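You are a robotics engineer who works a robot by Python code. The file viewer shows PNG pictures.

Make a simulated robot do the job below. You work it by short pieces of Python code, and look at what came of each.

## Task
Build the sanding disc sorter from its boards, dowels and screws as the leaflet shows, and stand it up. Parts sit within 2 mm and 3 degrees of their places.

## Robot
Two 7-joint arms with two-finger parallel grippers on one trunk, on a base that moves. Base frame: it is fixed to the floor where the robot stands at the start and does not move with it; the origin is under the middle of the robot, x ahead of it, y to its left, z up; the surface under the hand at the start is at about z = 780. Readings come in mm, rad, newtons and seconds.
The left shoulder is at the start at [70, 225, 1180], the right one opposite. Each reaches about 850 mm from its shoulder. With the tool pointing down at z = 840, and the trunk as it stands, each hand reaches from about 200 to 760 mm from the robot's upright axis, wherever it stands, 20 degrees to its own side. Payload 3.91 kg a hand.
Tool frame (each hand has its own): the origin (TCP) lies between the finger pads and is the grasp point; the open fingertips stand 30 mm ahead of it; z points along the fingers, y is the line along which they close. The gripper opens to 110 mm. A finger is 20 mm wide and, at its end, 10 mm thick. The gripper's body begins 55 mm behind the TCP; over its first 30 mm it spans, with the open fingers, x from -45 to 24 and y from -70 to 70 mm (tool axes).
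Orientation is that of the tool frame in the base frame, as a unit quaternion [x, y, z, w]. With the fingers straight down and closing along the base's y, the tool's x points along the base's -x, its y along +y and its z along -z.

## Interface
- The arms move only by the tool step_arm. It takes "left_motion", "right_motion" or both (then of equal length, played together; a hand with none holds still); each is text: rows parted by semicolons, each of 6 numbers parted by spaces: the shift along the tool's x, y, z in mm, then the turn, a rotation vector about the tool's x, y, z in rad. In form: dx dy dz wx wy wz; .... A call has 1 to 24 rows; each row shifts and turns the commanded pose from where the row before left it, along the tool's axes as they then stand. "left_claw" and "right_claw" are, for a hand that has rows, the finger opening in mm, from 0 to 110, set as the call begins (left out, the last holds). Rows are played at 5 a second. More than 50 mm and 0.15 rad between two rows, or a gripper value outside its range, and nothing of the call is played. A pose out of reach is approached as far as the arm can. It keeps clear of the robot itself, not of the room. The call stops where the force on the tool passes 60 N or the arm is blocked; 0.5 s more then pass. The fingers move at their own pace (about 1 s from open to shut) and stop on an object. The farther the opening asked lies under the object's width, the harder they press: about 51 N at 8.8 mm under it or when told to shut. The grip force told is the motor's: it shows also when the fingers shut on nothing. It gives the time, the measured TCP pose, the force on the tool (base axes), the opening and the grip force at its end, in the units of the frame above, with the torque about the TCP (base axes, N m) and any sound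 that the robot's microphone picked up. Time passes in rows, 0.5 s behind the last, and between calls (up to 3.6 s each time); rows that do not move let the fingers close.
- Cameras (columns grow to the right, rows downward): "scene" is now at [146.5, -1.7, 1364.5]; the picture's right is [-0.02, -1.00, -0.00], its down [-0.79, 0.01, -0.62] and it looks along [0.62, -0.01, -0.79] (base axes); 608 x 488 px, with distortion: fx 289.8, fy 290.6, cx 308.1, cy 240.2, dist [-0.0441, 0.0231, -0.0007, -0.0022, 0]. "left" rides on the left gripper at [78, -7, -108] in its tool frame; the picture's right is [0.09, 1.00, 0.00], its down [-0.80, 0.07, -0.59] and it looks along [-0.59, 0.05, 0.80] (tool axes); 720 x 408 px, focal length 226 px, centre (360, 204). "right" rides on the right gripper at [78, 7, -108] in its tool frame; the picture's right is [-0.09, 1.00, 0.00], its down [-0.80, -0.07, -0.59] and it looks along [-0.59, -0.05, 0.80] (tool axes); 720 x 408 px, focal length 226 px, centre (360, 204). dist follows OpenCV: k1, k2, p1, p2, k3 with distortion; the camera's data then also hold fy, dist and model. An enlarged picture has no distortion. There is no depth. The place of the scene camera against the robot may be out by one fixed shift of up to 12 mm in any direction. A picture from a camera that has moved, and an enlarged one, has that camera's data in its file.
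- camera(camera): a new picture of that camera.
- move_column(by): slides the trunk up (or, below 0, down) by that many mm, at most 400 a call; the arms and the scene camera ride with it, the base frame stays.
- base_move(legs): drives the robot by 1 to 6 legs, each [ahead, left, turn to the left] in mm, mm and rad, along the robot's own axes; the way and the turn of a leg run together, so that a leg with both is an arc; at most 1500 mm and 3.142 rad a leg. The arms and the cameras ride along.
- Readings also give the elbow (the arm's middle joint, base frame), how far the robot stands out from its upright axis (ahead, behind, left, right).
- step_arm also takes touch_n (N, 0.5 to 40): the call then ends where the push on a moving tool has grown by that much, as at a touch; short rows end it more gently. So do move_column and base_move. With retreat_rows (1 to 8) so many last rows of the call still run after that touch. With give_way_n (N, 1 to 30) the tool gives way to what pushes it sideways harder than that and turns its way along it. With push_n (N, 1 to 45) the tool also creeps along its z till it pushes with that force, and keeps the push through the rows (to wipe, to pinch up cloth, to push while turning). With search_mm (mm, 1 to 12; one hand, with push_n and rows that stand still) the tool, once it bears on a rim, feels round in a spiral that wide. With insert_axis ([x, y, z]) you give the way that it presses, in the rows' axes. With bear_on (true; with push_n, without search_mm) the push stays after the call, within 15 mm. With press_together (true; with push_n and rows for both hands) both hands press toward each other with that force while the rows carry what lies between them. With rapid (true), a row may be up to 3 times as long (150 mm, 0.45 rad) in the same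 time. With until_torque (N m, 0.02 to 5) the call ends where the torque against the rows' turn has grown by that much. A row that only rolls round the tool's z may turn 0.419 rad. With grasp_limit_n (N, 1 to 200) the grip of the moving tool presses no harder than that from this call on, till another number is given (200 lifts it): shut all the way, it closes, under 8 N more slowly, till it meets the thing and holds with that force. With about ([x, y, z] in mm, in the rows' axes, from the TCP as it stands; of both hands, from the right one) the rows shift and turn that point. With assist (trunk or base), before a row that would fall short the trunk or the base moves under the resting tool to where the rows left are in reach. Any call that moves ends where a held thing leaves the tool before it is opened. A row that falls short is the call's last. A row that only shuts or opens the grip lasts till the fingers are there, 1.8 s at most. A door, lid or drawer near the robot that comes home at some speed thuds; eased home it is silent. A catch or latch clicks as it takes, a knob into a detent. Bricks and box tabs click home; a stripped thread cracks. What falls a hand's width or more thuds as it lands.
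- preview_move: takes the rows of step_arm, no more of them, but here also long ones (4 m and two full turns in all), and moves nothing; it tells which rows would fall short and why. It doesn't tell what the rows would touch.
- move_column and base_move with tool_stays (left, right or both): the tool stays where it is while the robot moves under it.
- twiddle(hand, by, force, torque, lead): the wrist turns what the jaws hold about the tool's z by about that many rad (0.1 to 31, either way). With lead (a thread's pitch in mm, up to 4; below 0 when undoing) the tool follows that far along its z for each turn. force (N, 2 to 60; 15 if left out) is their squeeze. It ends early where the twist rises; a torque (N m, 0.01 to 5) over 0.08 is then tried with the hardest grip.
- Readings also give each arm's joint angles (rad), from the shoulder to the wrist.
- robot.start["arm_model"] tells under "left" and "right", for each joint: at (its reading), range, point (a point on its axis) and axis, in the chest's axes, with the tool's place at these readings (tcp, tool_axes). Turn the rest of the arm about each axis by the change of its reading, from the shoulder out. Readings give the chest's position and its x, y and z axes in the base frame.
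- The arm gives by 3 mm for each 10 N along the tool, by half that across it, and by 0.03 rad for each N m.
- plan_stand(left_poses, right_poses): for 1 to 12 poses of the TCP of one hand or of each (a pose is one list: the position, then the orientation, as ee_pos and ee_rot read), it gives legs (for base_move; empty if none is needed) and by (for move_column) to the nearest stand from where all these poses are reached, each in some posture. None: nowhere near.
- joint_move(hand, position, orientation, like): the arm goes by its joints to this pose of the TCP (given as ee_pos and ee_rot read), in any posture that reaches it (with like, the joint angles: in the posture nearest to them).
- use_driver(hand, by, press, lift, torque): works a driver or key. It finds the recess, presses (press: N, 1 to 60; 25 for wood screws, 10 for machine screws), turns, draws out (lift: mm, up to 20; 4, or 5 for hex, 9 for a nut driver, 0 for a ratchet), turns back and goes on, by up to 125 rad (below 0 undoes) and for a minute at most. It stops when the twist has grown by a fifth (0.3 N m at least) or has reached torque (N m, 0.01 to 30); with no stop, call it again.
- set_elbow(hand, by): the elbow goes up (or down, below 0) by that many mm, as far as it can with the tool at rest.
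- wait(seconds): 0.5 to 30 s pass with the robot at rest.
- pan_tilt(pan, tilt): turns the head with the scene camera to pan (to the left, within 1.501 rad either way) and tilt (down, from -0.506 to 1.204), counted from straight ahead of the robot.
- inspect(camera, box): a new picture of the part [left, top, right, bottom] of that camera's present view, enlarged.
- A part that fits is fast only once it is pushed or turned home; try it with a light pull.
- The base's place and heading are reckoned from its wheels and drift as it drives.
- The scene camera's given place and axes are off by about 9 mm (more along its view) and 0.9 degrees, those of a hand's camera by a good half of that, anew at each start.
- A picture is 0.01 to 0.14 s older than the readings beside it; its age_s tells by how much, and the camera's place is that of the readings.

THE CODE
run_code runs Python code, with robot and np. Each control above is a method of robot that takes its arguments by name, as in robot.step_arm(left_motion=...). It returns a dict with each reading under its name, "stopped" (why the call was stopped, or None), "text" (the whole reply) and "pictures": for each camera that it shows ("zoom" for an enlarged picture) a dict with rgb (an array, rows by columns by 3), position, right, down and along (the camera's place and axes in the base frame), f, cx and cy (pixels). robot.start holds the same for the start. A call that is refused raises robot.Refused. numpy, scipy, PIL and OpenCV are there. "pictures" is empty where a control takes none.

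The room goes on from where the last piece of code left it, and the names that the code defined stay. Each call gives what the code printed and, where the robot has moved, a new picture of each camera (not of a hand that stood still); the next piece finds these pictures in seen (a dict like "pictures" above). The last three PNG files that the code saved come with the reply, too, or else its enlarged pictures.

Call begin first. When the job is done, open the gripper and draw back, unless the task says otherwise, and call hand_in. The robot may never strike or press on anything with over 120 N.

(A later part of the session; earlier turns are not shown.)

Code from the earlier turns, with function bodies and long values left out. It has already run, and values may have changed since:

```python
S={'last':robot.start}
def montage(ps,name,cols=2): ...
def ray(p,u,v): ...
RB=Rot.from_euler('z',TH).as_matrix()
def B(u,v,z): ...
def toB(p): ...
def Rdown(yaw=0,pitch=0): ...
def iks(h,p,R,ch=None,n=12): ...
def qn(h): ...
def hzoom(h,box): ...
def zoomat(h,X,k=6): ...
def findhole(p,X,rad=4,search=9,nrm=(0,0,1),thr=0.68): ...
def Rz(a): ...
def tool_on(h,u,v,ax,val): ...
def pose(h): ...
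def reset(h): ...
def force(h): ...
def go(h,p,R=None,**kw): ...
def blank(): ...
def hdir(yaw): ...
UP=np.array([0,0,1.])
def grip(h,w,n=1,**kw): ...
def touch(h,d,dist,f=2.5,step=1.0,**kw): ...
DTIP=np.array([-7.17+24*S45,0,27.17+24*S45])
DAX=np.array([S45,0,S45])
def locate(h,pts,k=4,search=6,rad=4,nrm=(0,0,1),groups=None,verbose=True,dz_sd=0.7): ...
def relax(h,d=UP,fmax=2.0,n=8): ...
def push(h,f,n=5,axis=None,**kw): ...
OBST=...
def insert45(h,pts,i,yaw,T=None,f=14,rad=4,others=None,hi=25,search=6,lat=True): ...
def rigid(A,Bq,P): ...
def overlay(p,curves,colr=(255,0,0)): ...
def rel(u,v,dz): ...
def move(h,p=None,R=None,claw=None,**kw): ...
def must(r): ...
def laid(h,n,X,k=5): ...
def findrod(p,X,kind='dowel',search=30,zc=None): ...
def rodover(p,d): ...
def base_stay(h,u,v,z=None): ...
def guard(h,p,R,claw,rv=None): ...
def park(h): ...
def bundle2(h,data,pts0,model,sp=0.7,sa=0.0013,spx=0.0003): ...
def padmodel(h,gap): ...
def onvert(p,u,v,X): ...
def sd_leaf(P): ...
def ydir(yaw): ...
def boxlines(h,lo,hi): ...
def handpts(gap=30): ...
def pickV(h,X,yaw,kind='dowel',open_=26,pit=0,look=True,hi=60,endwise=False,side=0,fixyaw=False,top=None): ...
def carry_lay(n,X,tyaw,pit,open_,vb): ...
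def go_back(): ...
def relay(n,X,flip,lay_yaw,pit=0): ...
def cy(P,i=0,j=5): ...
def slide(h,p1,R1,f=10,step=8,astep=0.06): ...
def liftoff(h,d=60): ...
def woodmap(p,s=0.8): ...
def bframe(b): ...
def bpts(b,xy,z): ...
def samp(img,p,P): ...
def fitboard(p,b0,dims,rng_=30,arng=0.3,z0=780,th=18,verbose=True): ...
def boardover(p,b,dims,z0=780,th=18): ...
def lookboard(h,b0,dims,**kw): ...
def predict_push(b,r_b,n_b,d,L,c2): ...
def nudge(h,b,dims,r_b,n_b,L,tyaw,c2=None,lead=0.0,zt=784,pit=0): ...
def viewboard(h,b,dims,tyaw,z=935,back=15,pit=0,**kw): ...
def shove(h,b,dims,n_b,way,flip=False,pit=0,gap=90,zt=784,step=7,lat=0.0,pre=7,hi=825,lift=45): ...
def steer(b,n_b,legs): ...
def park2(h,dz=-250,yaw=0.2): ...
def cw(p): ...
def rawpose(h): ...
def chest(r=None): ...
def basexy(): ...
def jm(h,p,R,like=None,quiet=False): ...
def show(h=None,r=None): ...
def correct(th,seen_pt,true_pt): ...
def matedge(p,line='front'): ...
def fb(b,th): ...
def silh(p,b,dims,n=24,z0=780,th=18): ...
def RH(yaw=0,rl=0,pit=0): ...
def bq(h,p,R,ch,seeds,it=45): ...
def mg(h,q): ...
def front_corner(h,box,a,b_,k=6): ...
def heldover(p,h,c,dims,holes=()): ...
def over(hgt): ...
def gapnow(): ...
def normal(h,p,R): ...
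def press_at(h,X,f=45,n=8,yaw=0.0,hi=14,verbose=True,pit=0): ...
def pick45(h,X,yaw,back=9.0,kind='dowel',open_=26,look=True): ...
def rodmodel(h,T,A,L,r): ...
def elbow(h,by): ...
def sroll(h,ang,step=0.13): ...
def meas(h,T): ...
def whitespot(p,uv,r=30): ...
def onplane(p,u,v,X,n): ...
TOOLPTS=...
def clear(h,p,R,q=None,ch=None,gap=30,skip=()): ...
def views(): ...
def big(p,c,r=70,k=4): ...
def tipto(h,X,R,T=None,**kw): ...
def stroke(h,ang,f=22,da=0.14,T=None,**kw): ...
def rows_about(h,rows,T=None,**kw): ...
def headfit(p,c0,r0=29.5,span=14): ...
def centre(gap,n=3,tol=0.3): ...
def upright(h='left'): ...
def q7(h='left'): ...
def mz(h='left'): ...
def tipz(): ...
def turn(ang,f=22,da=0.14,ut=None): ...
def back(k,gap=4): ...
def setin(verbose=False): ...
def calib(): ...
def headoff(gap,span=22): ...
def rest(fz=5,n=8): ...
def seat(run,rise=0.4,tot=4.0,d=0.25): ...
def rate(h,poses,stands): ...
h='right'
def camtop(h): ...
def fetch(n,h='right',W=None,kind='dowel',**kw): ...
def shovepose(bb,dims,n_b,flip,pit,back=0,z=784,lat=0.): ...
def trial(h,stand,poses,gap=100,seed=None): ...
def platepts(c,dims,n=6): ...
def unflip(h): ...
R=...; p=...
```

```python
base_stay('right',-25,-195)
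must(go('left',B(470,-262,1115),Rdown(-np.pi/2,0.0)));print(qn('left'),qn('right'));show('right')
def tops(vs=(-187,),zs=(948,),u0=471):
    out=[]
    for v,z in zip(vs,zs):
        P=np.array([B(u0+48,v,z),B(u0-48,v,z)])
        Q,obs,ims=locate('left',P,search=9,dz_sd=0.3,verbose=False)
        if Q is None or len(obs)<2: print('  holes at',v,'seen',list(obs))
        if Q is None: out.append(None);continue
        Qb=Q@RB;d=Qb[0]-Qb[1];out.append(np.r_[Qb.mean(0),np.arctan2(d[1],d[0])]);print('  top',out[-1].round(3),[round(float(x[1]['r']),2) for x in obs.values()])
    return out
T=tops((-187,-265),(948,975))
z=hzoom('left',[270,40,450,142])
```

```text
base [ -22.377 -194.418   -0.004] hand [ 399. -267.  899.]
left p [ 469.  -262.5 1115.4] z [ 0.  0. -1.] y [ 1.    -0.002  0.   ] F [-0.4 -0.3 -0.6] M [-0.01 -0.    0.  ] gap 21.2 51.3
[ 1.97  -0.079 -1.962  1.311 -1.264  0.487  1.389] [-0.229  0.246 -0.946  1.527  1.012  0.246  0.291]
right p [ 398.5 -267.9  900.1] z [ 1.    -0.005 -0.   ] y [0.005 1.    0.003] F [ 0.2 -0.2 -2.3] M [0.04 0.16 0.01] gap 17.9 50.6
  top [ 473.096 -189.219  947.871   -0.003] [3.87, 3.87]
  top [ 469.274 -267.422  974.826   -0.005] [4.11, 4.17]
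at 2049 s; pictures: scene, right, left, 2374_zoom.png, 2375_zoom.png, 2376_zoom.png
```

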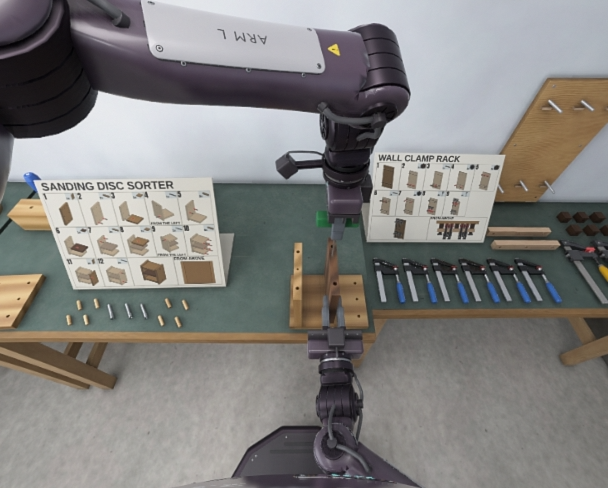

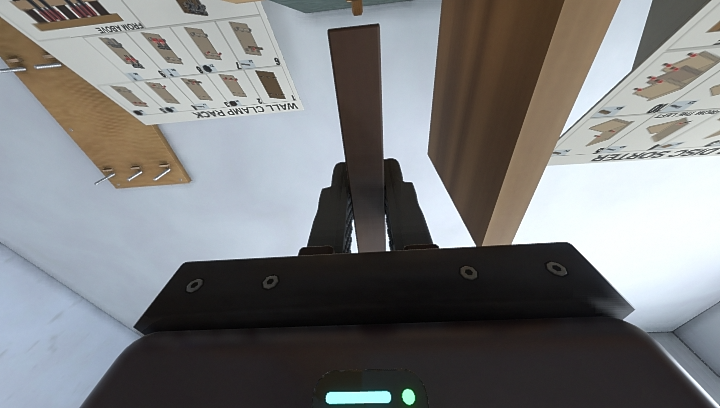

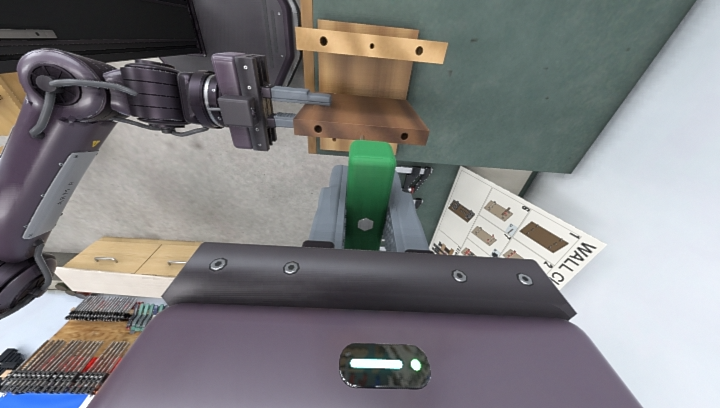

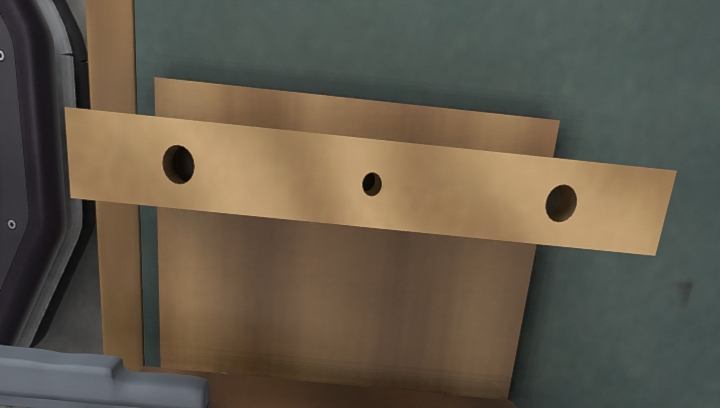

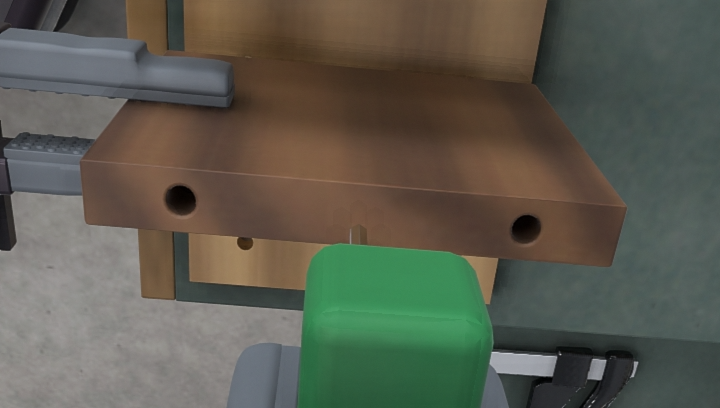

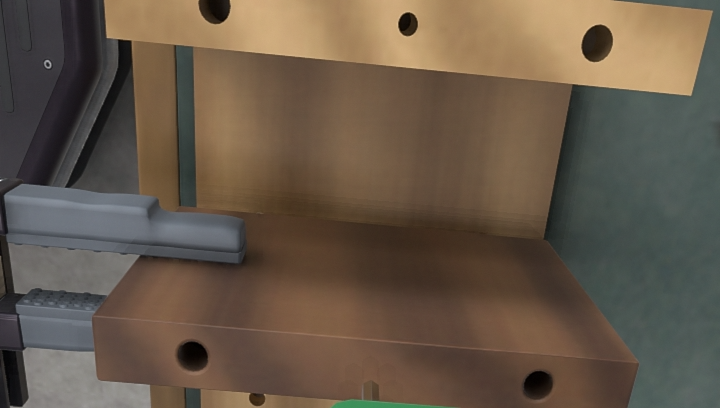

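```python
reset('right');p,R=pose('right')
move('right',p+B(3.8,0.2,-6),RH(-0.003,np.pi),contact=True,step=3,tail=2)
T=tops((-189,-267),(948,969),473)
def boxw(c,dims,yaw=0):
    C=np.array([[x,y,z] for x in (-1,1) for y in (-1,1) for z in (-1,1)],float)
    W=[B(*c)+RB@Rz(yaw)@(k*np.array(dims)/2) for k in C]
    return [[W[i],W[j]] for i in range(8) for j in range(i) if (C[i]!=C[j]).sum()==1]
t0,t1=T
L=boxw((t0[0],t0[1],873),(150,18,150),t0[3])+boxw((t0[0],t0[1]-78,789),(150,200,18),t0[3])+boxw((t1[0],t1[1],t1[2]-75),(150,18,150),t1[3])
z1=hzoom('left',[300,80,440,159]);z0=hzoom('left',[300,10,440,89]);z2=hzoom('right',[295,0,415,68])
montage([overlay(z0,L),overlay(z1,L),z2],'m.png');blank()
```

```text
right p [ 402.9 -264.   893.6] z [ 1.    -0.005 -0.001] y [0.005 1.    0.006] F [ 0.5 -0.3 -2.6] M [-0.01  0.15  0.02] gap 17.9 50.6
  top [ 472.634 -189.427  947.887   -0.003] [3.87, 3.87]
  top [ 472.509 -265.895  968.891   -0.005] [4.13, 4.17]
at 2050 s; pictures: scene, right, m.png, n.png
```

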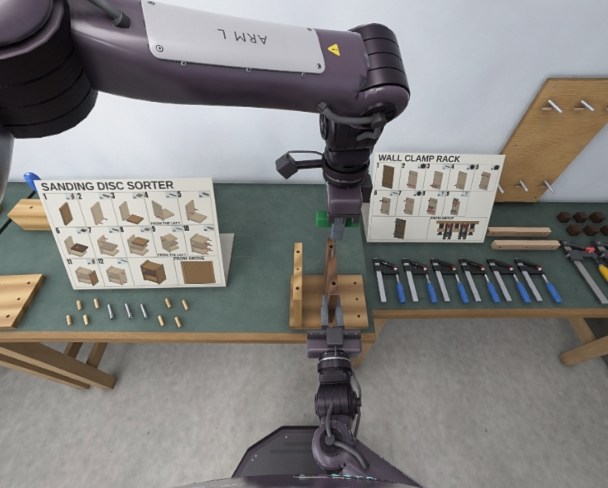

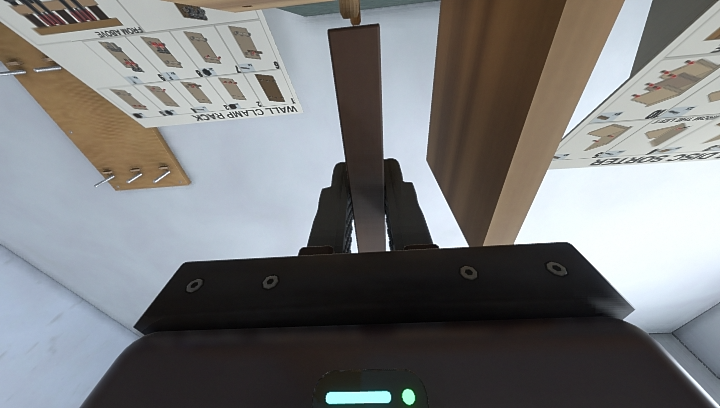

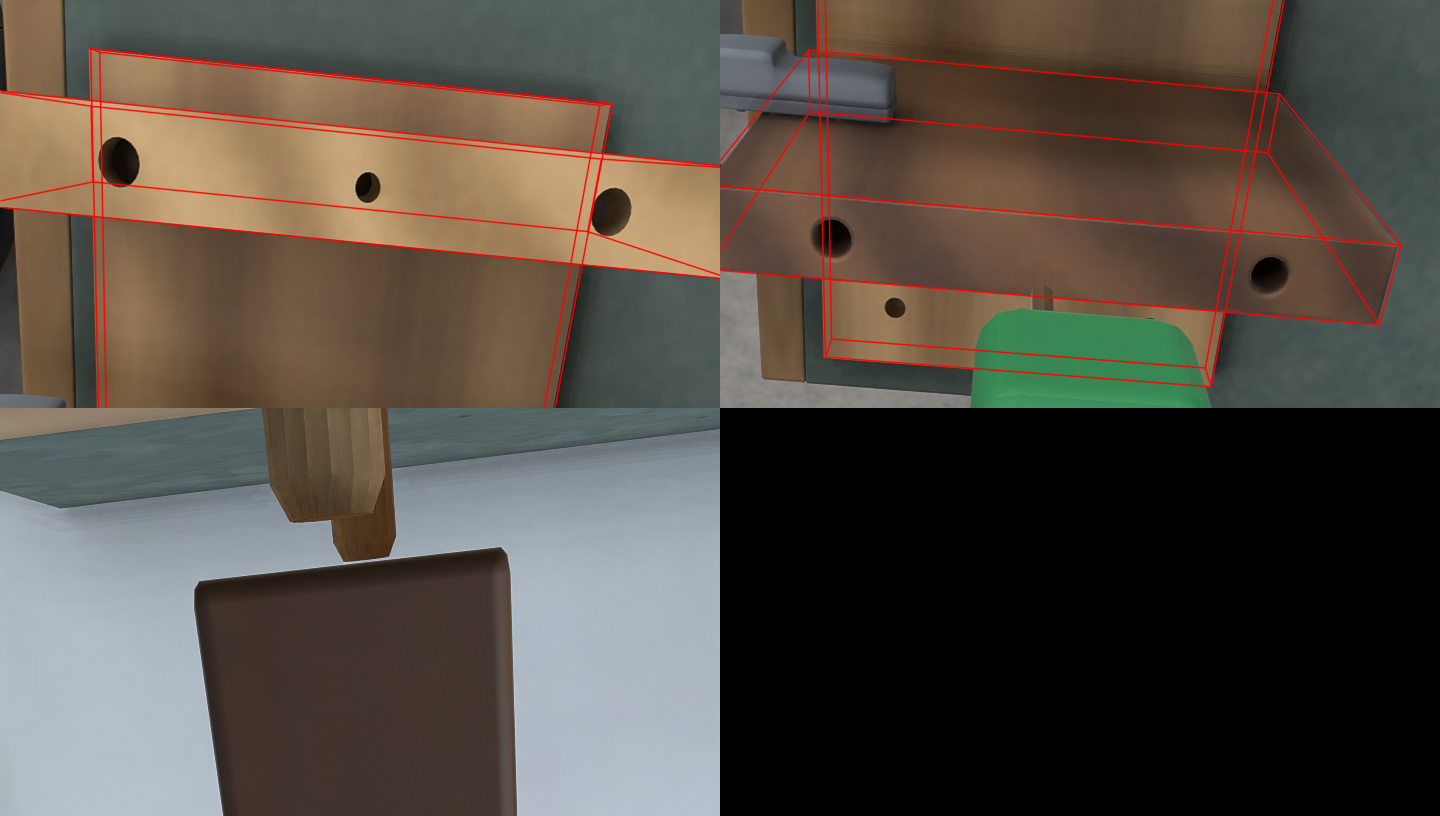

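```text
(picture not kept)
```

```python
def tz(h,box,u,v,z,k=6): return tool_on(h,box[0]+u/k,box[1]+v/k,2,z)
bx=[295,0]
a=tz(h,bx,333,110,71.6-48);b_=tz(h,bx,367,151,71.6+48);print(a,b_, tz(h,bx,195,173,-3.4),tz(h,bx,510,138,-3.4))
ey=(a[1]+b_[1])/2;eyaw=(b_[1]-a[1])/96;print(ey,eyaw)
p,R=pose(h)
move(h,p+R[:,1]*ey,contact=True,tail=2)
z2=hzoom('right',[295,0,415,68]);T=tops((-189,-267),(948,969),473)
montage([z2],'m.png',1);blank()
```

```text
[78.389 -1.536 23.6  ] [ 78.377  -1.221 119.6  ] [75.139 -8.527 -3.4  ] [75.123  9.027 -3.4  ]
-1.378239490825285 0.003285339722485107
right p [ 402.4 -265.1  895.7] z [ 1.    -0.006 -0.   ] y [0.006 1.    0.004] F [ 0.6  0.8 -2.2] M [-0.01  0.19  0.  ] gap 17.9 50.8
  top [ 472.55  -189.492  947.889   -0.003] [3.87, 3.87]
  top [ 473.385 -266.9    968.945   -0.005] [4.13, 4.19]
at 2051 s; pictures: scene, m.png, n.png
```

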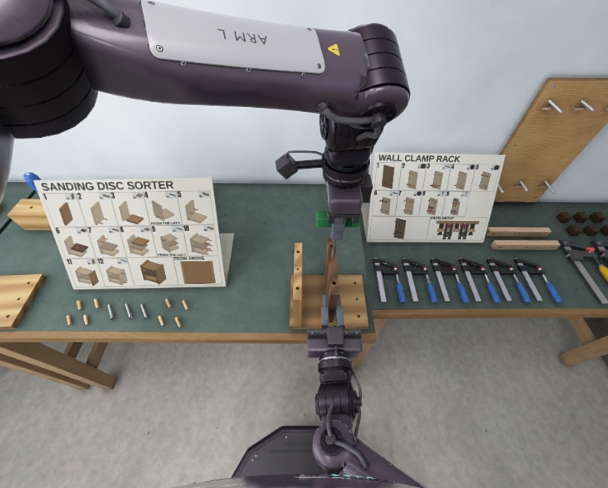

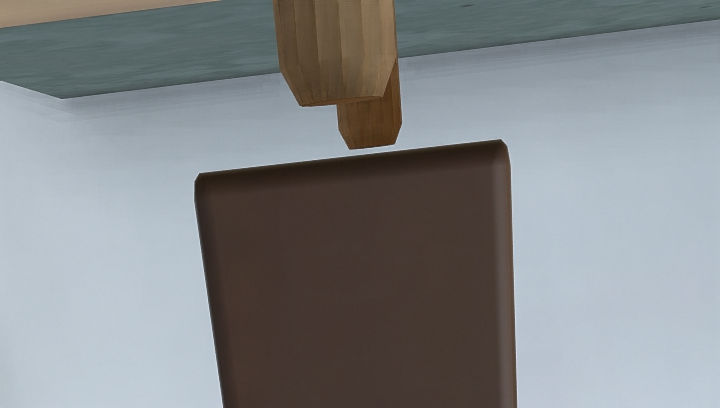

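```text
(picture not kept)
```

```python
p,R=pose(h)
move(h,p+B(-0.8,-0.9,0),contact=True,tail=2,quiet=True)
z2=hzoom('right',[295,0,415,68]);T=tops((-189,-267),(948,969),473)
r=touch(h,-UP,12,f=8,step=0.7);print(r['stopped']);show(h)
z3=hzoom('right',[295,0,415,68])
montage([z2,z3],'m.png',2);blank()
```

```text
top [ 472.621 -189.476  947.884   -0.003] [3.87, 3.87]
  top [ 472.258 -267.996  968.939   -0.005] [4.13, 4.18]
stopped in row 16 (right hand): the force on the tool changed by as much as was asked; the commanded pose now lies on the row's line, as far along as the tool got
right p [ 402.7 -267.4  886.1] z [ 1.    -0.003  0.008] y [0.003 1.    0.005] F [ 0.6  0.8 -0.7] M [ 0.05 -0.1  -0.21] gap 17.9 51.4
at 2055 s; pictures: scene, right, m.png, n.png
```

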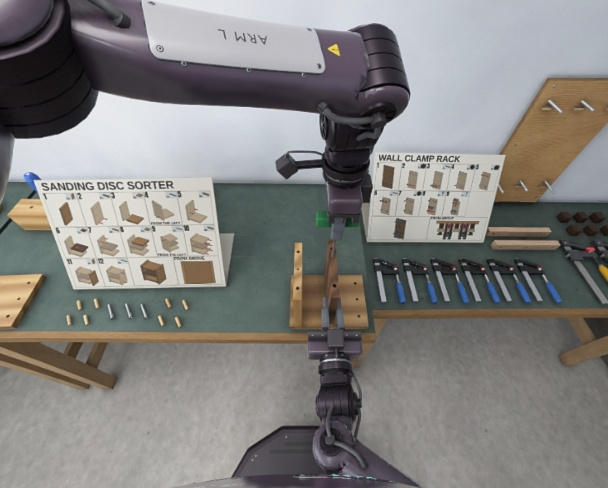

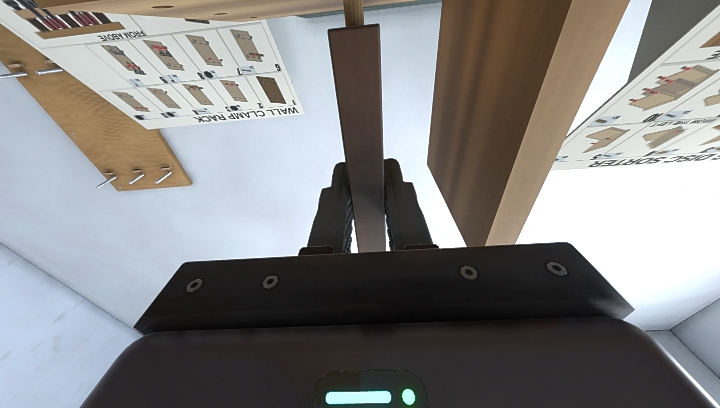

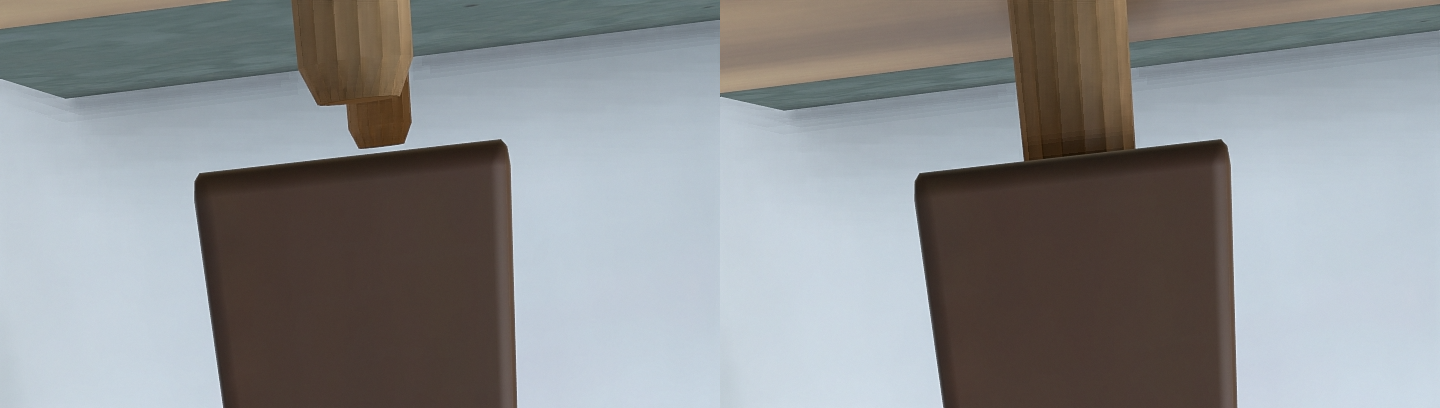

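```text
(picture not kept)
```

```python
push(h,12,6,axis=[1,0,0]);show(h)
relax(h,fmax=1.0);show(h)
T=tops((-189,-267),(948,rawpose(h)[0][2]+75),473)
grip(h,44,2);show(h)
T=tops((-189,-267),(948,rawpose(h)[0][2]+75),473)
t0,t1=T
L=boxw((t0[0],t0[1]-78,789),(150,200,18),t0[3])+boxw((t1[0],t1[1],t1[2]-75),(150,18,150),t1[3])
montage([overlay(hzoom('left',[280,80,440,170]),L),hzoom('right',[295,0,415,68])],'m.png');blank()
```

```text
right p [ 401.5 -265.6  884.8] z [ 1.    -0.003  0.014] y [0.003 1.    0.003] F [-2.8  0.8  8. ] M [-0.14 -0.1   0.27] gap 17.9 50.6
right p [ 402.1 -265.7  885. ] z [ 1.    -0.002  0.005] y [0.002 1.    0.003] F [ 1.3  2.1 -1.7] M [-0.03 -0.4   0.14] gap 17.9 50.8
  top [ 472.282 -189.909  947.917   -0.004] [3.87, 3.87]
  top [ 471.068 -268.296  960.014   -0.006] [4.16, 4.2]
right p [ 401.8 -266.   884.9] z [ 1.    -0.003 -0.003] y [0.003 1.    0.004] F [-0.1 -0.2 -0.3] M [-0.03 -0.01  0.  ] gap 43.5 0.1
  top [ 472.734 -189.572  947.872   -0.005] [3.87, 3.87]
  top [ 471.8   -267.388  959.884   -0.005] [4.15, 4.19]
at 2059 s; pictures: scene, right, m.png, n.png
```

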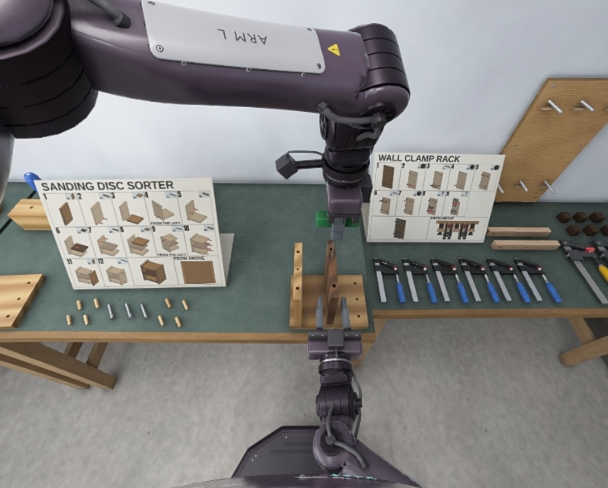

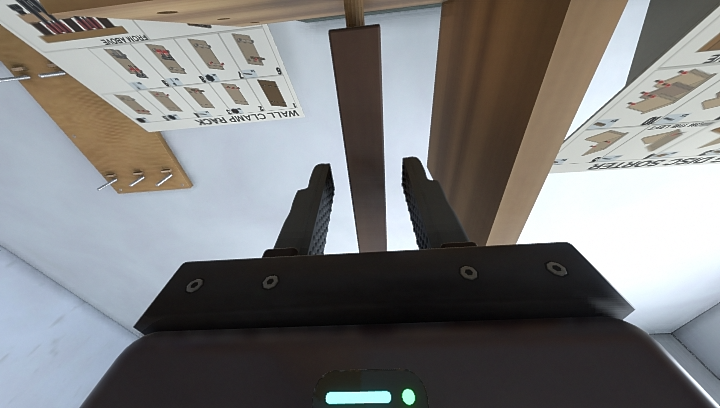

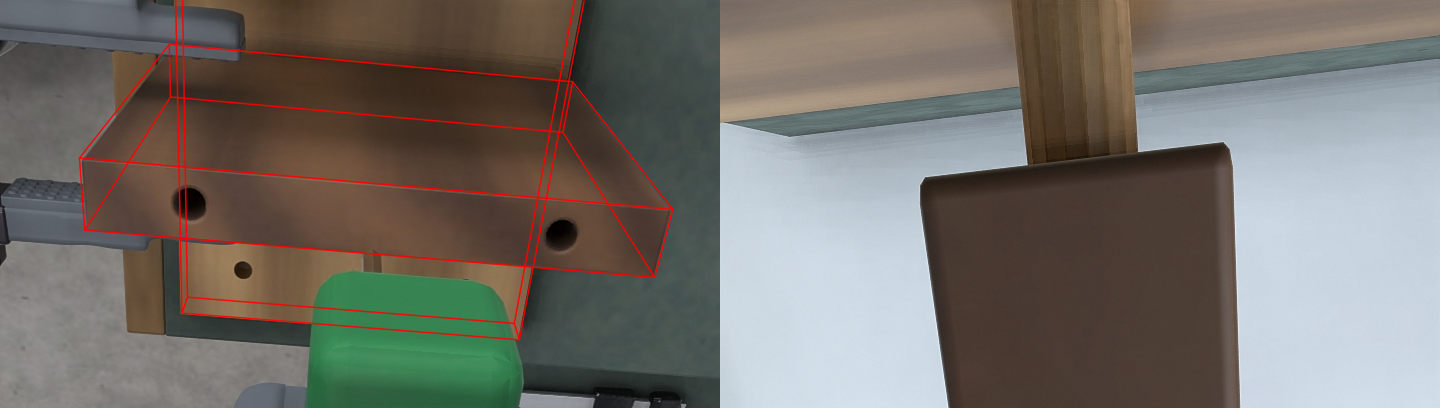

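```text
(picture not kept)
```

```python
TOOLPTS['right']=np.zeros((0,3));del OBST['dow']
def setasm(t,rows=(0,),tops_=None):
    "t: top centre of the first light board"
    for k in list(OBST):
        if k.startswith('brd'): del OBST[k]
    for i in rows:
        OBST['brd%d'%(i+1)]=((t[0]-75,t[1]-78*i-9,780),(t[0]+75,t[1]-78*i+9,(tops_ or {}).get(i,948)))
    OBST['asm2']=((t[0]-75,t[1]-178,780),(t[0]+75,t[1]+22,798))
def parkL():
    must(move('left',rel(500,140,-270),Rdown(-0.9,0.5),quiet=True))
    must(move('left',rel(370,290,-270),Rdown(-0.6,0.6),quiet=True))
    must(move('left',rel(290,480,-280),Rdown(0.1,0.6),quiet=True));print('left parked',qn('left'))
must(move('left',B(480,-120,1100),Rdown(-1.2,0.2),quiet=True));parkL()
base_stay('right',-90,-160)
must(move(h,pose(h)[0]+B(-60,0,5),contact=True,step=15,quiet=True));reset(h)
setasm(t0,(0,1),{1:960})
elbow(h,120)
must(move(h,B(345,-268,1020),Rdown(0.3,1.0),claw=0,quiet=True));print(qn(h))
must(go(h,B(440,-268,1040),Rdown(0.5,0.0)));print(qn(h))
```

```text
left parked [ 1.737  2.45  -1.892  2.327 -0.888 -0.19   1.429]
base [ -90.461 -156.482   -0.002] hand [ 404. -267.  885.]
  !! right hand out of reach, approached as far as the arm can: row 1
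right [-0.513 -0.07  -0.3    1.609  0.255  0.478 -0.089]
[-0.52   0.091 -0.234  2.327 -0.037 -0.799 -0.035]
right p [ 439.5 -269.6 1041. ] z [ 0.001 -0.002 -1.   ] y [-0.478  0.878 -0.002] F [-0.1 -0.9  0.7] M [-0.05 -0.02 -0.03] gap 0.0 29.3
[ 1.604  0.438 -1.707  1.426 -1.452  0.045  2.061]
at 2081 s; pictures: scene, right, left
```

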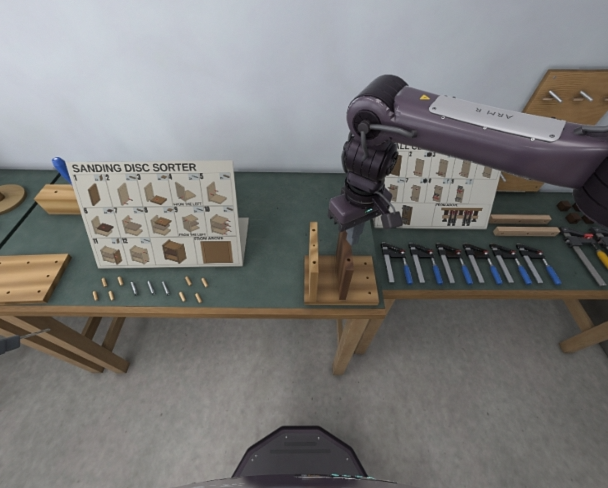

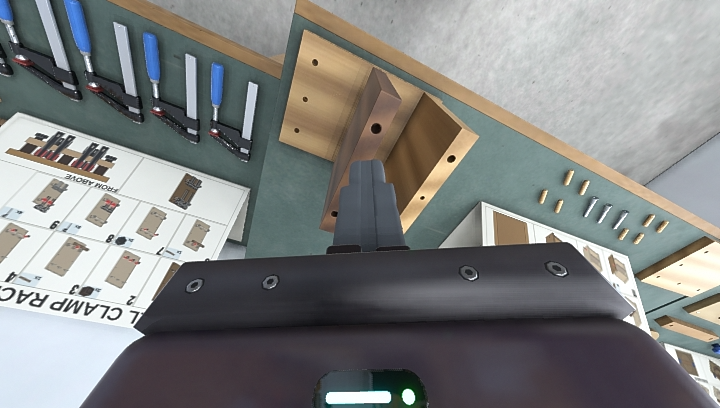

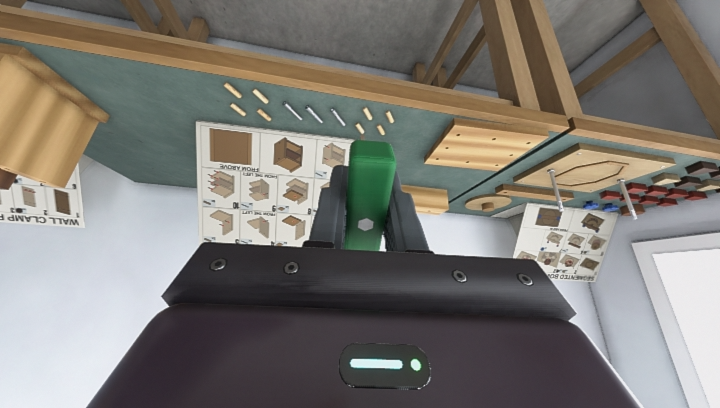

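```python
base_stay(h,-30,-130);elbow(h,-50)
def asmpts(t):
    "holes of side A (8) and of the boards' top ends (rear, front for each row), from the first board's top centre t=(u,v,z,yaw)"
    f=lambda a,b_,z:B(t[0],t[1],z)+RB@Rz(t[3])@np.array([a,b_-78,0.])
    return np.array([f(a,b_,798) for a,b_ in [(48,78),(48,0),(48,-78),(0,78),(0,-78),(-48,78),(-48,0),(-48,-78)]]+[f(a,b_,948) for b_ in (78,0,-78) for a in (48,-48)])
AP=asmpts(t0)
def reloc(h,use,search=8,**kw):
    global AP
    Q,obs,ims=locate(h,AP[use],search=search,**kw)
    if Q is not None: AP=rigid(AP[use],Q,AP)
    c=toB((AP[1]+AP[6])/2);d=toB(AP[1]-AP[6]);print('  work at',c.round(1),'yaw %.4f'%np.arctan2(d[1],d[0]));return obs
reloc(h,[2,4,7,9])
def ontop(row,a,z): 
    c=(AP[8+2*row]+AP[9+2*row])/2;d=(AP[8+2*row]-AP[9+2*row])/96;return np.r_[(c+d*a)[:2],z]
z=press_at(h,ontop(1,0,960),f=45,yaw=0.3);print(qn(h))
z=press_at(h,ontop(1,45,z+1),f=56,yaw=0.3)
z=press_at(h,ontop(1,-45,z+2),f=56,yaw=0.3);print(qn(h))
```

```text
base [ -29.713 -132.261    0.006] hand [ 440. -271. 1041.]
  !! right hand out of reach, approached as far as the arm can: row 1
right [ 1.593  0.628 -1.682  1.747 -1.47  -0.002  2.19 ]
  holes [0, 1, 2, 3] shift [ 0.99 -1.22  0.19] yaw 0.0017 rms 0.22 r [3.89, 3.61, 3.9, 3.88]
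  work at [ 473.3 -268.8  798.2] yaw -0.0032
  (close: {'brd1': 59, 'brd2': 14} )
  pressed at [ 473. -269.] top 960.5 -> 953.8 [-1.9 -3.5 43.9]
[ 1.695  0.518 -1.957  1.597 -1.239  0.093  2.344]
  (close: {'brd1': 57, 'brd2': 8} )
  pressed at [ 518. -269.] top 954.5 -> 951.6 [-3.1 -4.9 55.3]
  (close: {'brd1': 57, 'brd2': 7} )
  pressed at [ 428. -269.] top 952.1 -> 951.2 [-7.5 -6.  54.6]
[ 1.721  0.59  -1.953  1.796 -1.255  0.056  2.461]
at 2117 s; pictures: scene, right, left, 2427_zoom.png, 2428_zoom.png, 2429_zoom.png
```

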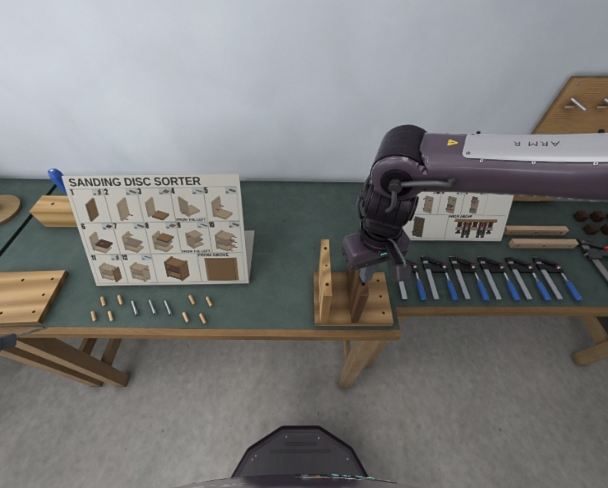

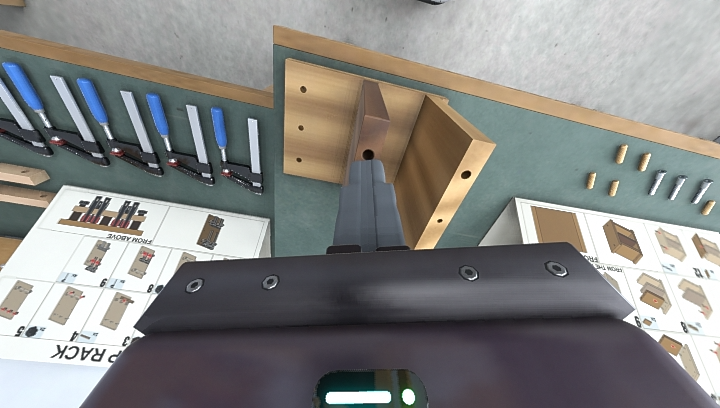

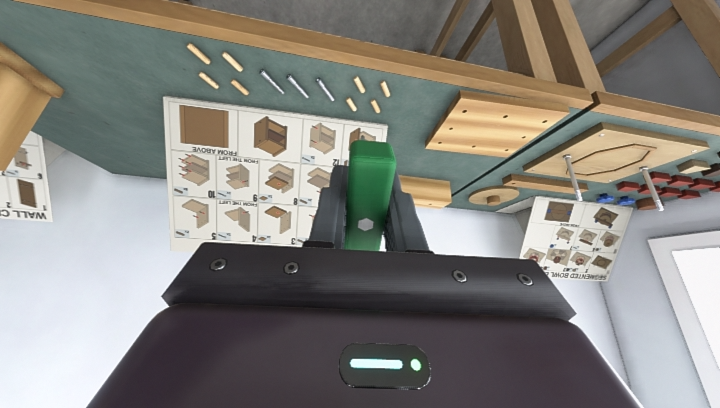

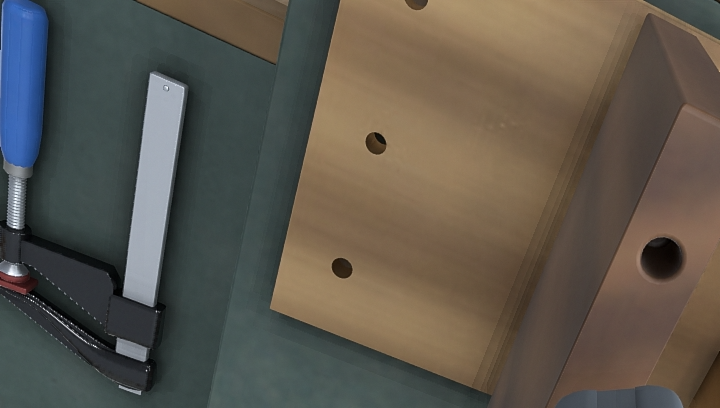

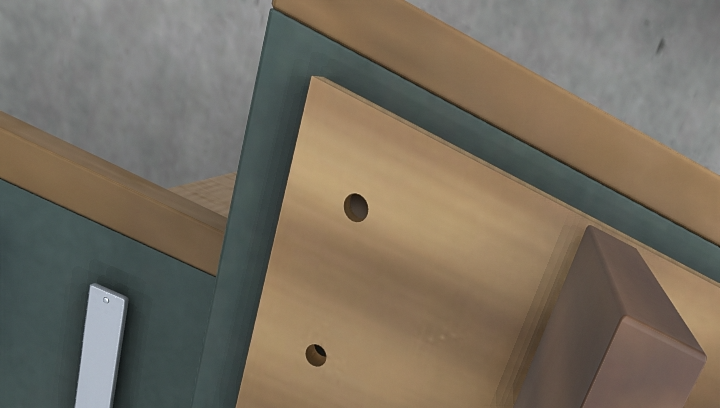

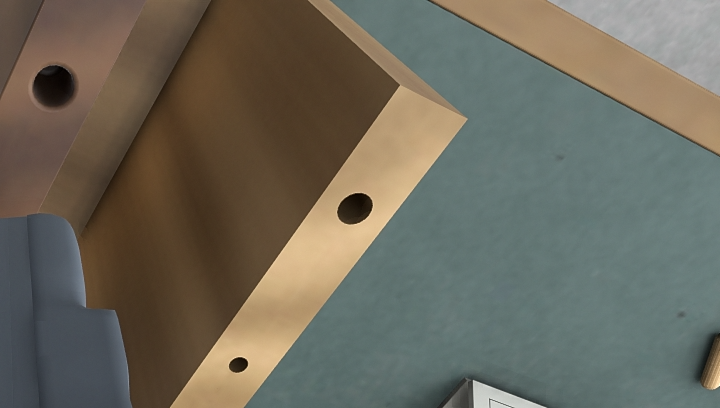

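```python
reloc(h,[2,4,7,9]);setasm(toB((AP[8]+AP[9])/2),(0,1))
z=951
for k in range(3):
    z1=press_at(h,ontop(1,50,z+1),f=56,yaw=0.3)
    z2=press_at(h,ontop(1,-50,z+1),f=56,yaw=0.3);z=max(z1,z2)
    reloc(h,[2,4,7,9])
    if z<948.3: break
blank()
```

```text
holes [0, 1, 2, 3] shift [-1.15  1.03 -1.45] yaw 0.0029 rms 0.71 r [3.87, 3.6, 3.89, 3.86]
  work at [ 472.  -267.7  796.7] yaw -0.0003
  pressed at [ 522. -268.] top 951.0 -> 950.7 [-1.  -5.7 55.5]
  pressed at [ 422. -268.] top 950.0 -> 948.4 [-9.4 -7.1 55.6]
  holes [0, 1, 2, 3] shift [ 0.98  0.5  -0.22] yaw -0.0005 rms 0.27 r [3.88, 3.61, 3.91, 3.9]
  work at [ 473.  -267.2  796.5] yaw -0.0008
  pressed at [ 523. -267.] top 949.0 -> 949.3 [-3.3 -4.5 55.3]
  pressed at [ 423. -267.] top 950.1 -> 948.9 [-9.5 -4.5 56.6]
  holes [0, 1, 2, 3] shift [0.66 0.05 0.38] yaw 0.0014 rms 0.32 r [3.89, 3.62, 3.91, 3.9]
  work at [ 473.6 -267.1  796.9] yaw 0.0006
  pressed at [ 524. -267.] top 949.0 -> 948.6 [-1.4 -4.9 54.6]
  pressed at [ 424. -267.] top 947.9 -> 946.0 [-5.  -6.5 56.6]
  holes [0, 1, 2, 3] shift [-0.98 -0.31  0.67] yaw -0.0021 rms 0.33 r [3.89, 3.63, 3.92, 3.92]
  work at [ 472.7 -267.5  797.6] yaw -0.0015
at 2180 s; pictures: scene, right, n.png
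```

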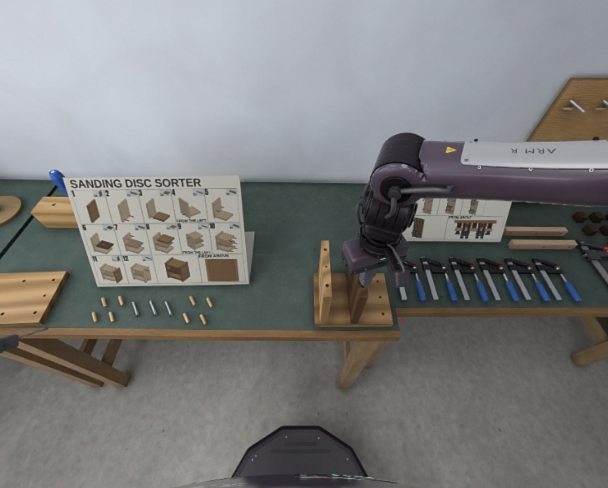

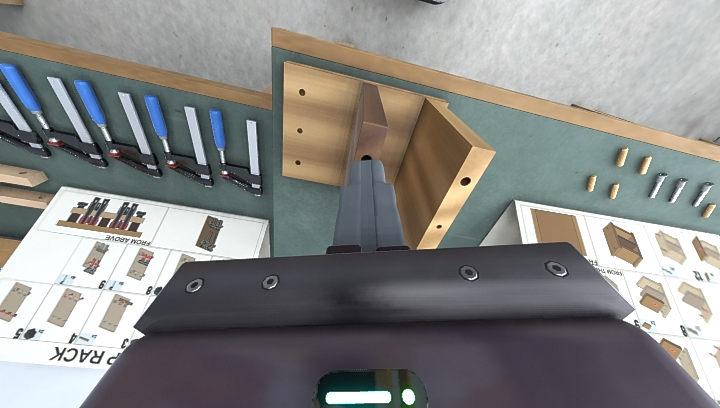

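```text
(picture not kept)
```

```python
z1=press_at(h,ontop(1,52,950),f=56,yaw=0.3)
z2=press_at(h,ontop(1,-50,949),f=56,yaw=0.3)
z1=press_at(h,ontop(1,52,949),f=56,yaw=0.3)
must(move(h,B(430,-380,1010),Rdown(0.9,0.4),claw=80,quiet=True))
must(go(h,B(430,-370,868),Rdown(1.0,1.2)));print(qn(h))
reloc(h,[2,4,7])
montage([zoomat(h,AP[6]+B(-15,-9,0),6),zoomat(h,AP[1]+B(10,-9,0),6)],'m.png');blank()
```

```text
pressed at [ 525. -268.] top 947.7 -> 947.2 [-5.2 -4.3 56.1]
  pressed at [ 423. -267.] top 946.8 -> 946.9 [-4.4 -5.1 55.7]
  pressed at [ 525. -268.] top 947.9 -> 947.7 [-7.  -3.9 54.1]
right p [ 430.8 -369.4  868.5] z [ 0.506  0.784 -0.36 ] y [-0.84   0.543 -0.   ] F [ 0.4  0.6 -0.1] M [-0.03  0.03  0.02] gap 79.9 0.1
[ 0.913  1.061 -2.068  1.421  0.562  0.522  1.126]
  holes [2] shift [0.87 0.49 0.  ] yaw 0.0000 rms 0.00 r [3.92]
  work at [ 473.6 -267.   797.6] yaw -0.0015
at 2217 s; pictures: scene, right, m.png, n.png
```

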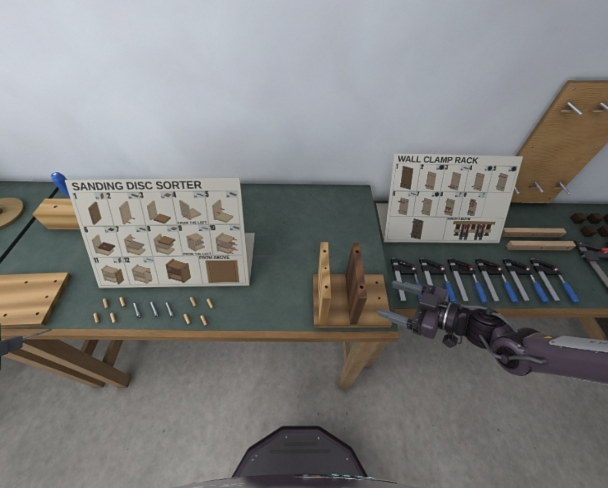

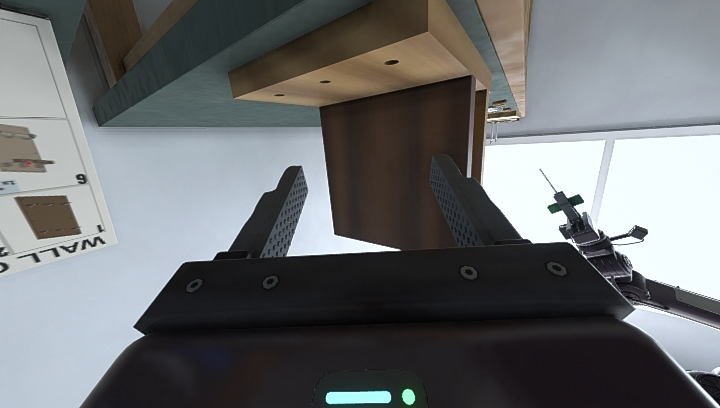

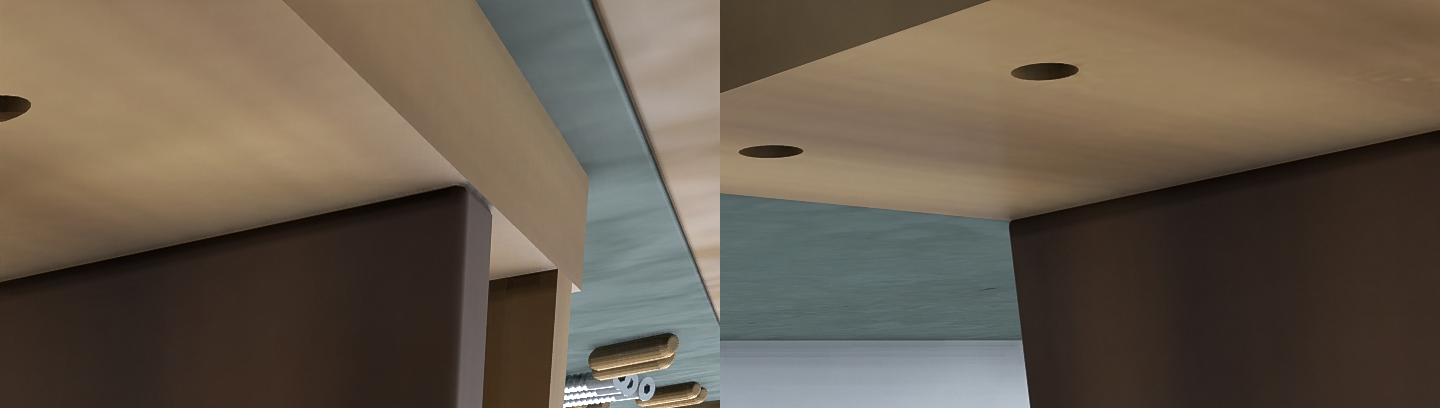

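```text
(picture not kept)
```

```python
W2=B(410,-395,1015)
must(move(h,B(420,-390,920),Rdown(0.7,0.9),claw=44,quiet=True))
must(move(h,W2,Rdown(0.55,np.pi/4),quiet=True));print(qn(h))
base_stay(h,-55,-85)
ims=fetch('d1')
must(move(h,W2,Rdown(0.55,np.pi/4),quiet=True))
AP,im2=insert45(h,AP,2,0.55,others=[2,4,7],search=9)
must(move(h,W2,Rdown(0.55,np.pi/4),quiet=True))
ims2=fetch('d2')
must(move(h,W2,Rdown(0.55,np.pi/4),quiet=True))
AP,im3=insert45(h,AP,7,0.55,others=[4,7],search=7)
montage([ims[1],im2[2],ims2[1],im3[2]],'m.png',2);blank()
```

```text
[ 1.328  1.595 -1.89   2.217 -0.291 -0.216  1.328]
base [-57.388 -84.848  -0.006] hand [ 409. -396. 1016.]
  look at [464.4 111.3 784. ] yaw 0.596 L 31.4 W 8.3 ends 8.2/8.3
  touch -0.1 True gap 6.3
  q [ 0.379  0.529 -0.948  2.103 -0.478 -1.108  1.105]
  holes [0, 1] shift [-0.61 -1.43  0.11] yaw -0.0061 rms 0.09 r [3.93, 3.64]
  lateral -1.22 along 0.72
  depth 2.0 [-1.2  0.3  2.2]
  pushed to 7.3 [-3.8  0.3 12.1]
  look at [416.  117.7 784. ] yaw 0.593 L 31.5 W 8.4 ends 8.2/8.4
  touch -0.4 True gap 5.9
  q [ 0.354  0.517 -0.92   2.107 -0.476 -1.115  1.08 ]
  holes [0, 1] shift [ 0.2  -1.13  0.18] yaw 0.0018 rms 0.15 r [3.59, 3.92]
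  lateral 0.62 along -1.34
  depth 0.4 [-3.1  0.2 11.7]
Traceback (most recent call last):
  File "code186", line 11, in <module>
    AP,im3=insert45(h,AP,7,0.55,others=[4,7],search=7)
           ~~~~~~~~^^^^^^^^^^^^^^^^^^^^^^^^^^^^^^^^^^^
  File "code31", line 20, in insert45
    move(h,pose(h)[0]+UP*12,quiet=True,contact=True);reset(h);montage(ims,'m1.png');raise Exception('not in the hole')
                                                                                    ^^^^^^^^^^^^^^^^^^^^^^^^^^^^^^^^^^
Exception: not in the hole
at 2280 s; pictures: scene, right, left, m1.png
```

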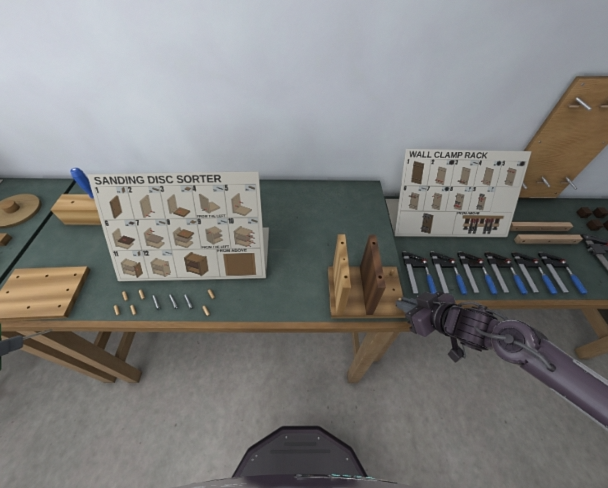

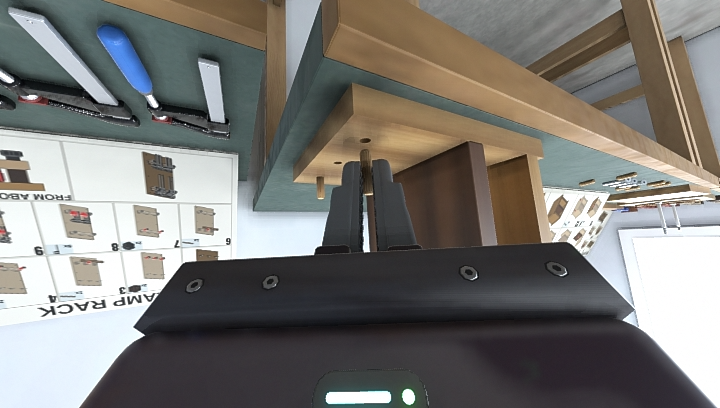

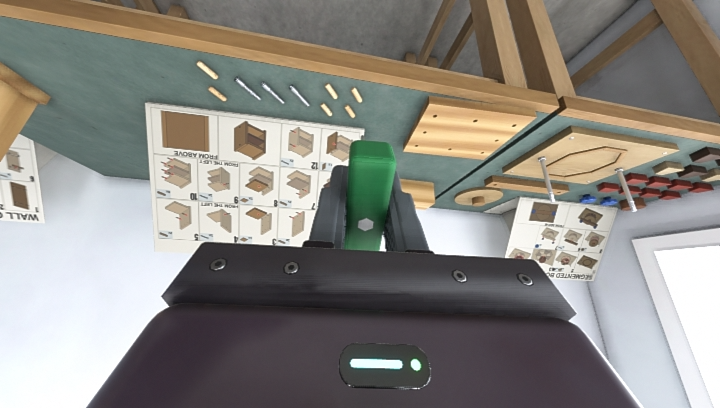

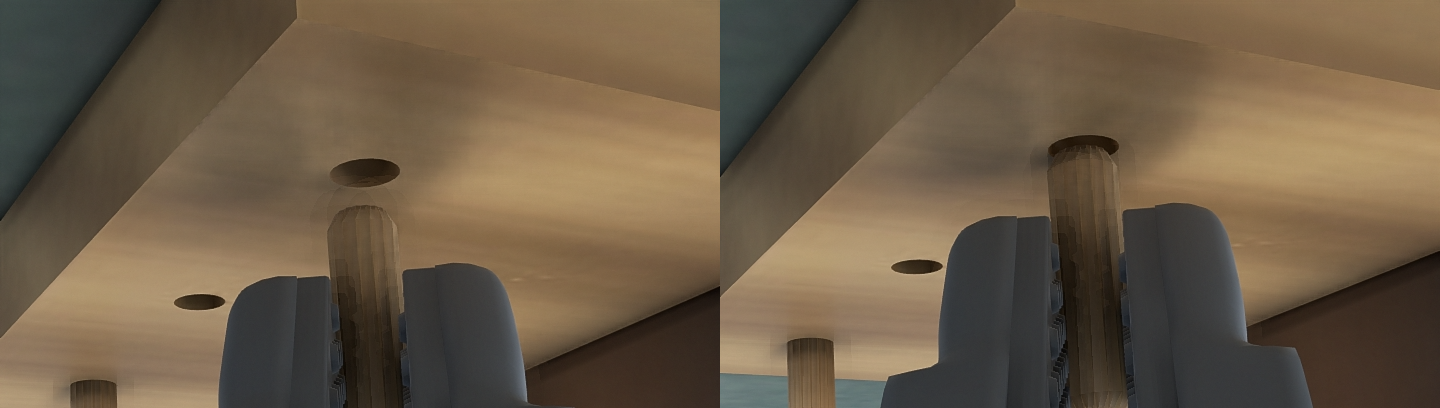

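```python
def finish45(h,H,R,T,f=14):
    push(h,f,6,axis=DAX);dep=H[2]-(rawpose(h)[0]+R@T)[2];print('  pushed to %.1f'%dep,force(h).round(1))
    relax(h);grip(h,22,2);move(h,pose(h)[0]+UP*30,step=10,quiet=True,contact=True);reset(h)
    return zoomat(h,H+UP*10)
def insert45(h,pts,i,yaw,T=None,f=14,rad=4,others=None,hi=25,search=6,zfix=None):
    "held rod points down after the roll; pts: holes (base); returns the updated pts"
    T=DTIP if T is None else T;R=Rdown(yaw,np.pi/4);ims=[]
    go(h,pts[i]+UP*hi-R@T,R,quiet=True)
    use=list(range(len(pts))) if others is None else others
    Q,obs,im=locate(h,pts[use],search=search)
    if Q is None: raise Exception('holes not seen')
    pts=rigid(pts[use],Q,pts);H=pts[i].copy()
    move(h,H+UP*4.5-R@T,R,step=12,quiet=True,tail=1)
    p=hzoom(h,[305,115,425,183]);ims.append(p);d=findhole(p,H,rad=rad,search=7);al=0
    if d is not None:
        o,dr=ray(p,*d['uv']);t_,Rt=pose(h);Pt=t_+Rt@T;s_=(H-o)@dr;e=((o+dr*s_)-Pt)@Rt[:,1];al=(d['X']-Pt)@hdir(yaw)
        print('  lateral %.2f'%e,'along %.2f'%al)
        if abs(e)<3: move(h,t_+Rt[:,1]*e+hdir(yaw)*np.clip(0.6*al,-1.2,1.2),quiet=True,contact=True)
    P0=pose(h)[0].copy();sg=-1 if al<=0 else 1
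    for k,off in enumerate([0,1.6*sg,-1.6*sg,3*sg,-3*sg]):
        if k: move(h,P0+hdir(yaw)*off,R,quiet=True,contact=True,tail=1)
        move(h,pose(h)[0]-UP*9,step=2,quiet=True,contact=True,tail=1)
        dep=H[2]-(rawpose(h)[0]+R@T)[2];F=force(h);print('  off %.1f depth %.1f'%(off,dep),F.round(1))
        pic=hzoom(h,[305,125,425,193])
        if dep>=1.5 and F[2]<7: break
        move(h,pose(h)[0]+UP*9,quiet=True,contact=True,step=3)
    else:
        reset(h);montage(ims+[pic],'m1.png');raise Exception('not in the hole')
    ims+=[pic,finish45(h,H,R,T,f)]
    return pts,ims
AP,im3=insert45(h,AP,7,0.55,others=[4,7],search=7)
montage([im2[2]]+im3,'m.png',2);blank()
```

```text
holes [0, 1] shift [-0.9  -0.26 -0.23] yaw -0.0006 rms 0.19 r [3.55, 3.88]
  lateral 0.10 along 2.76
  off 0.0 depth 2.8 [-1.3 -0.5  3.5]
  pushed to 9.7 [-6.3 -3.8 13.2]
at 2288 s; pictures: scene, right, m.png, n.png
```

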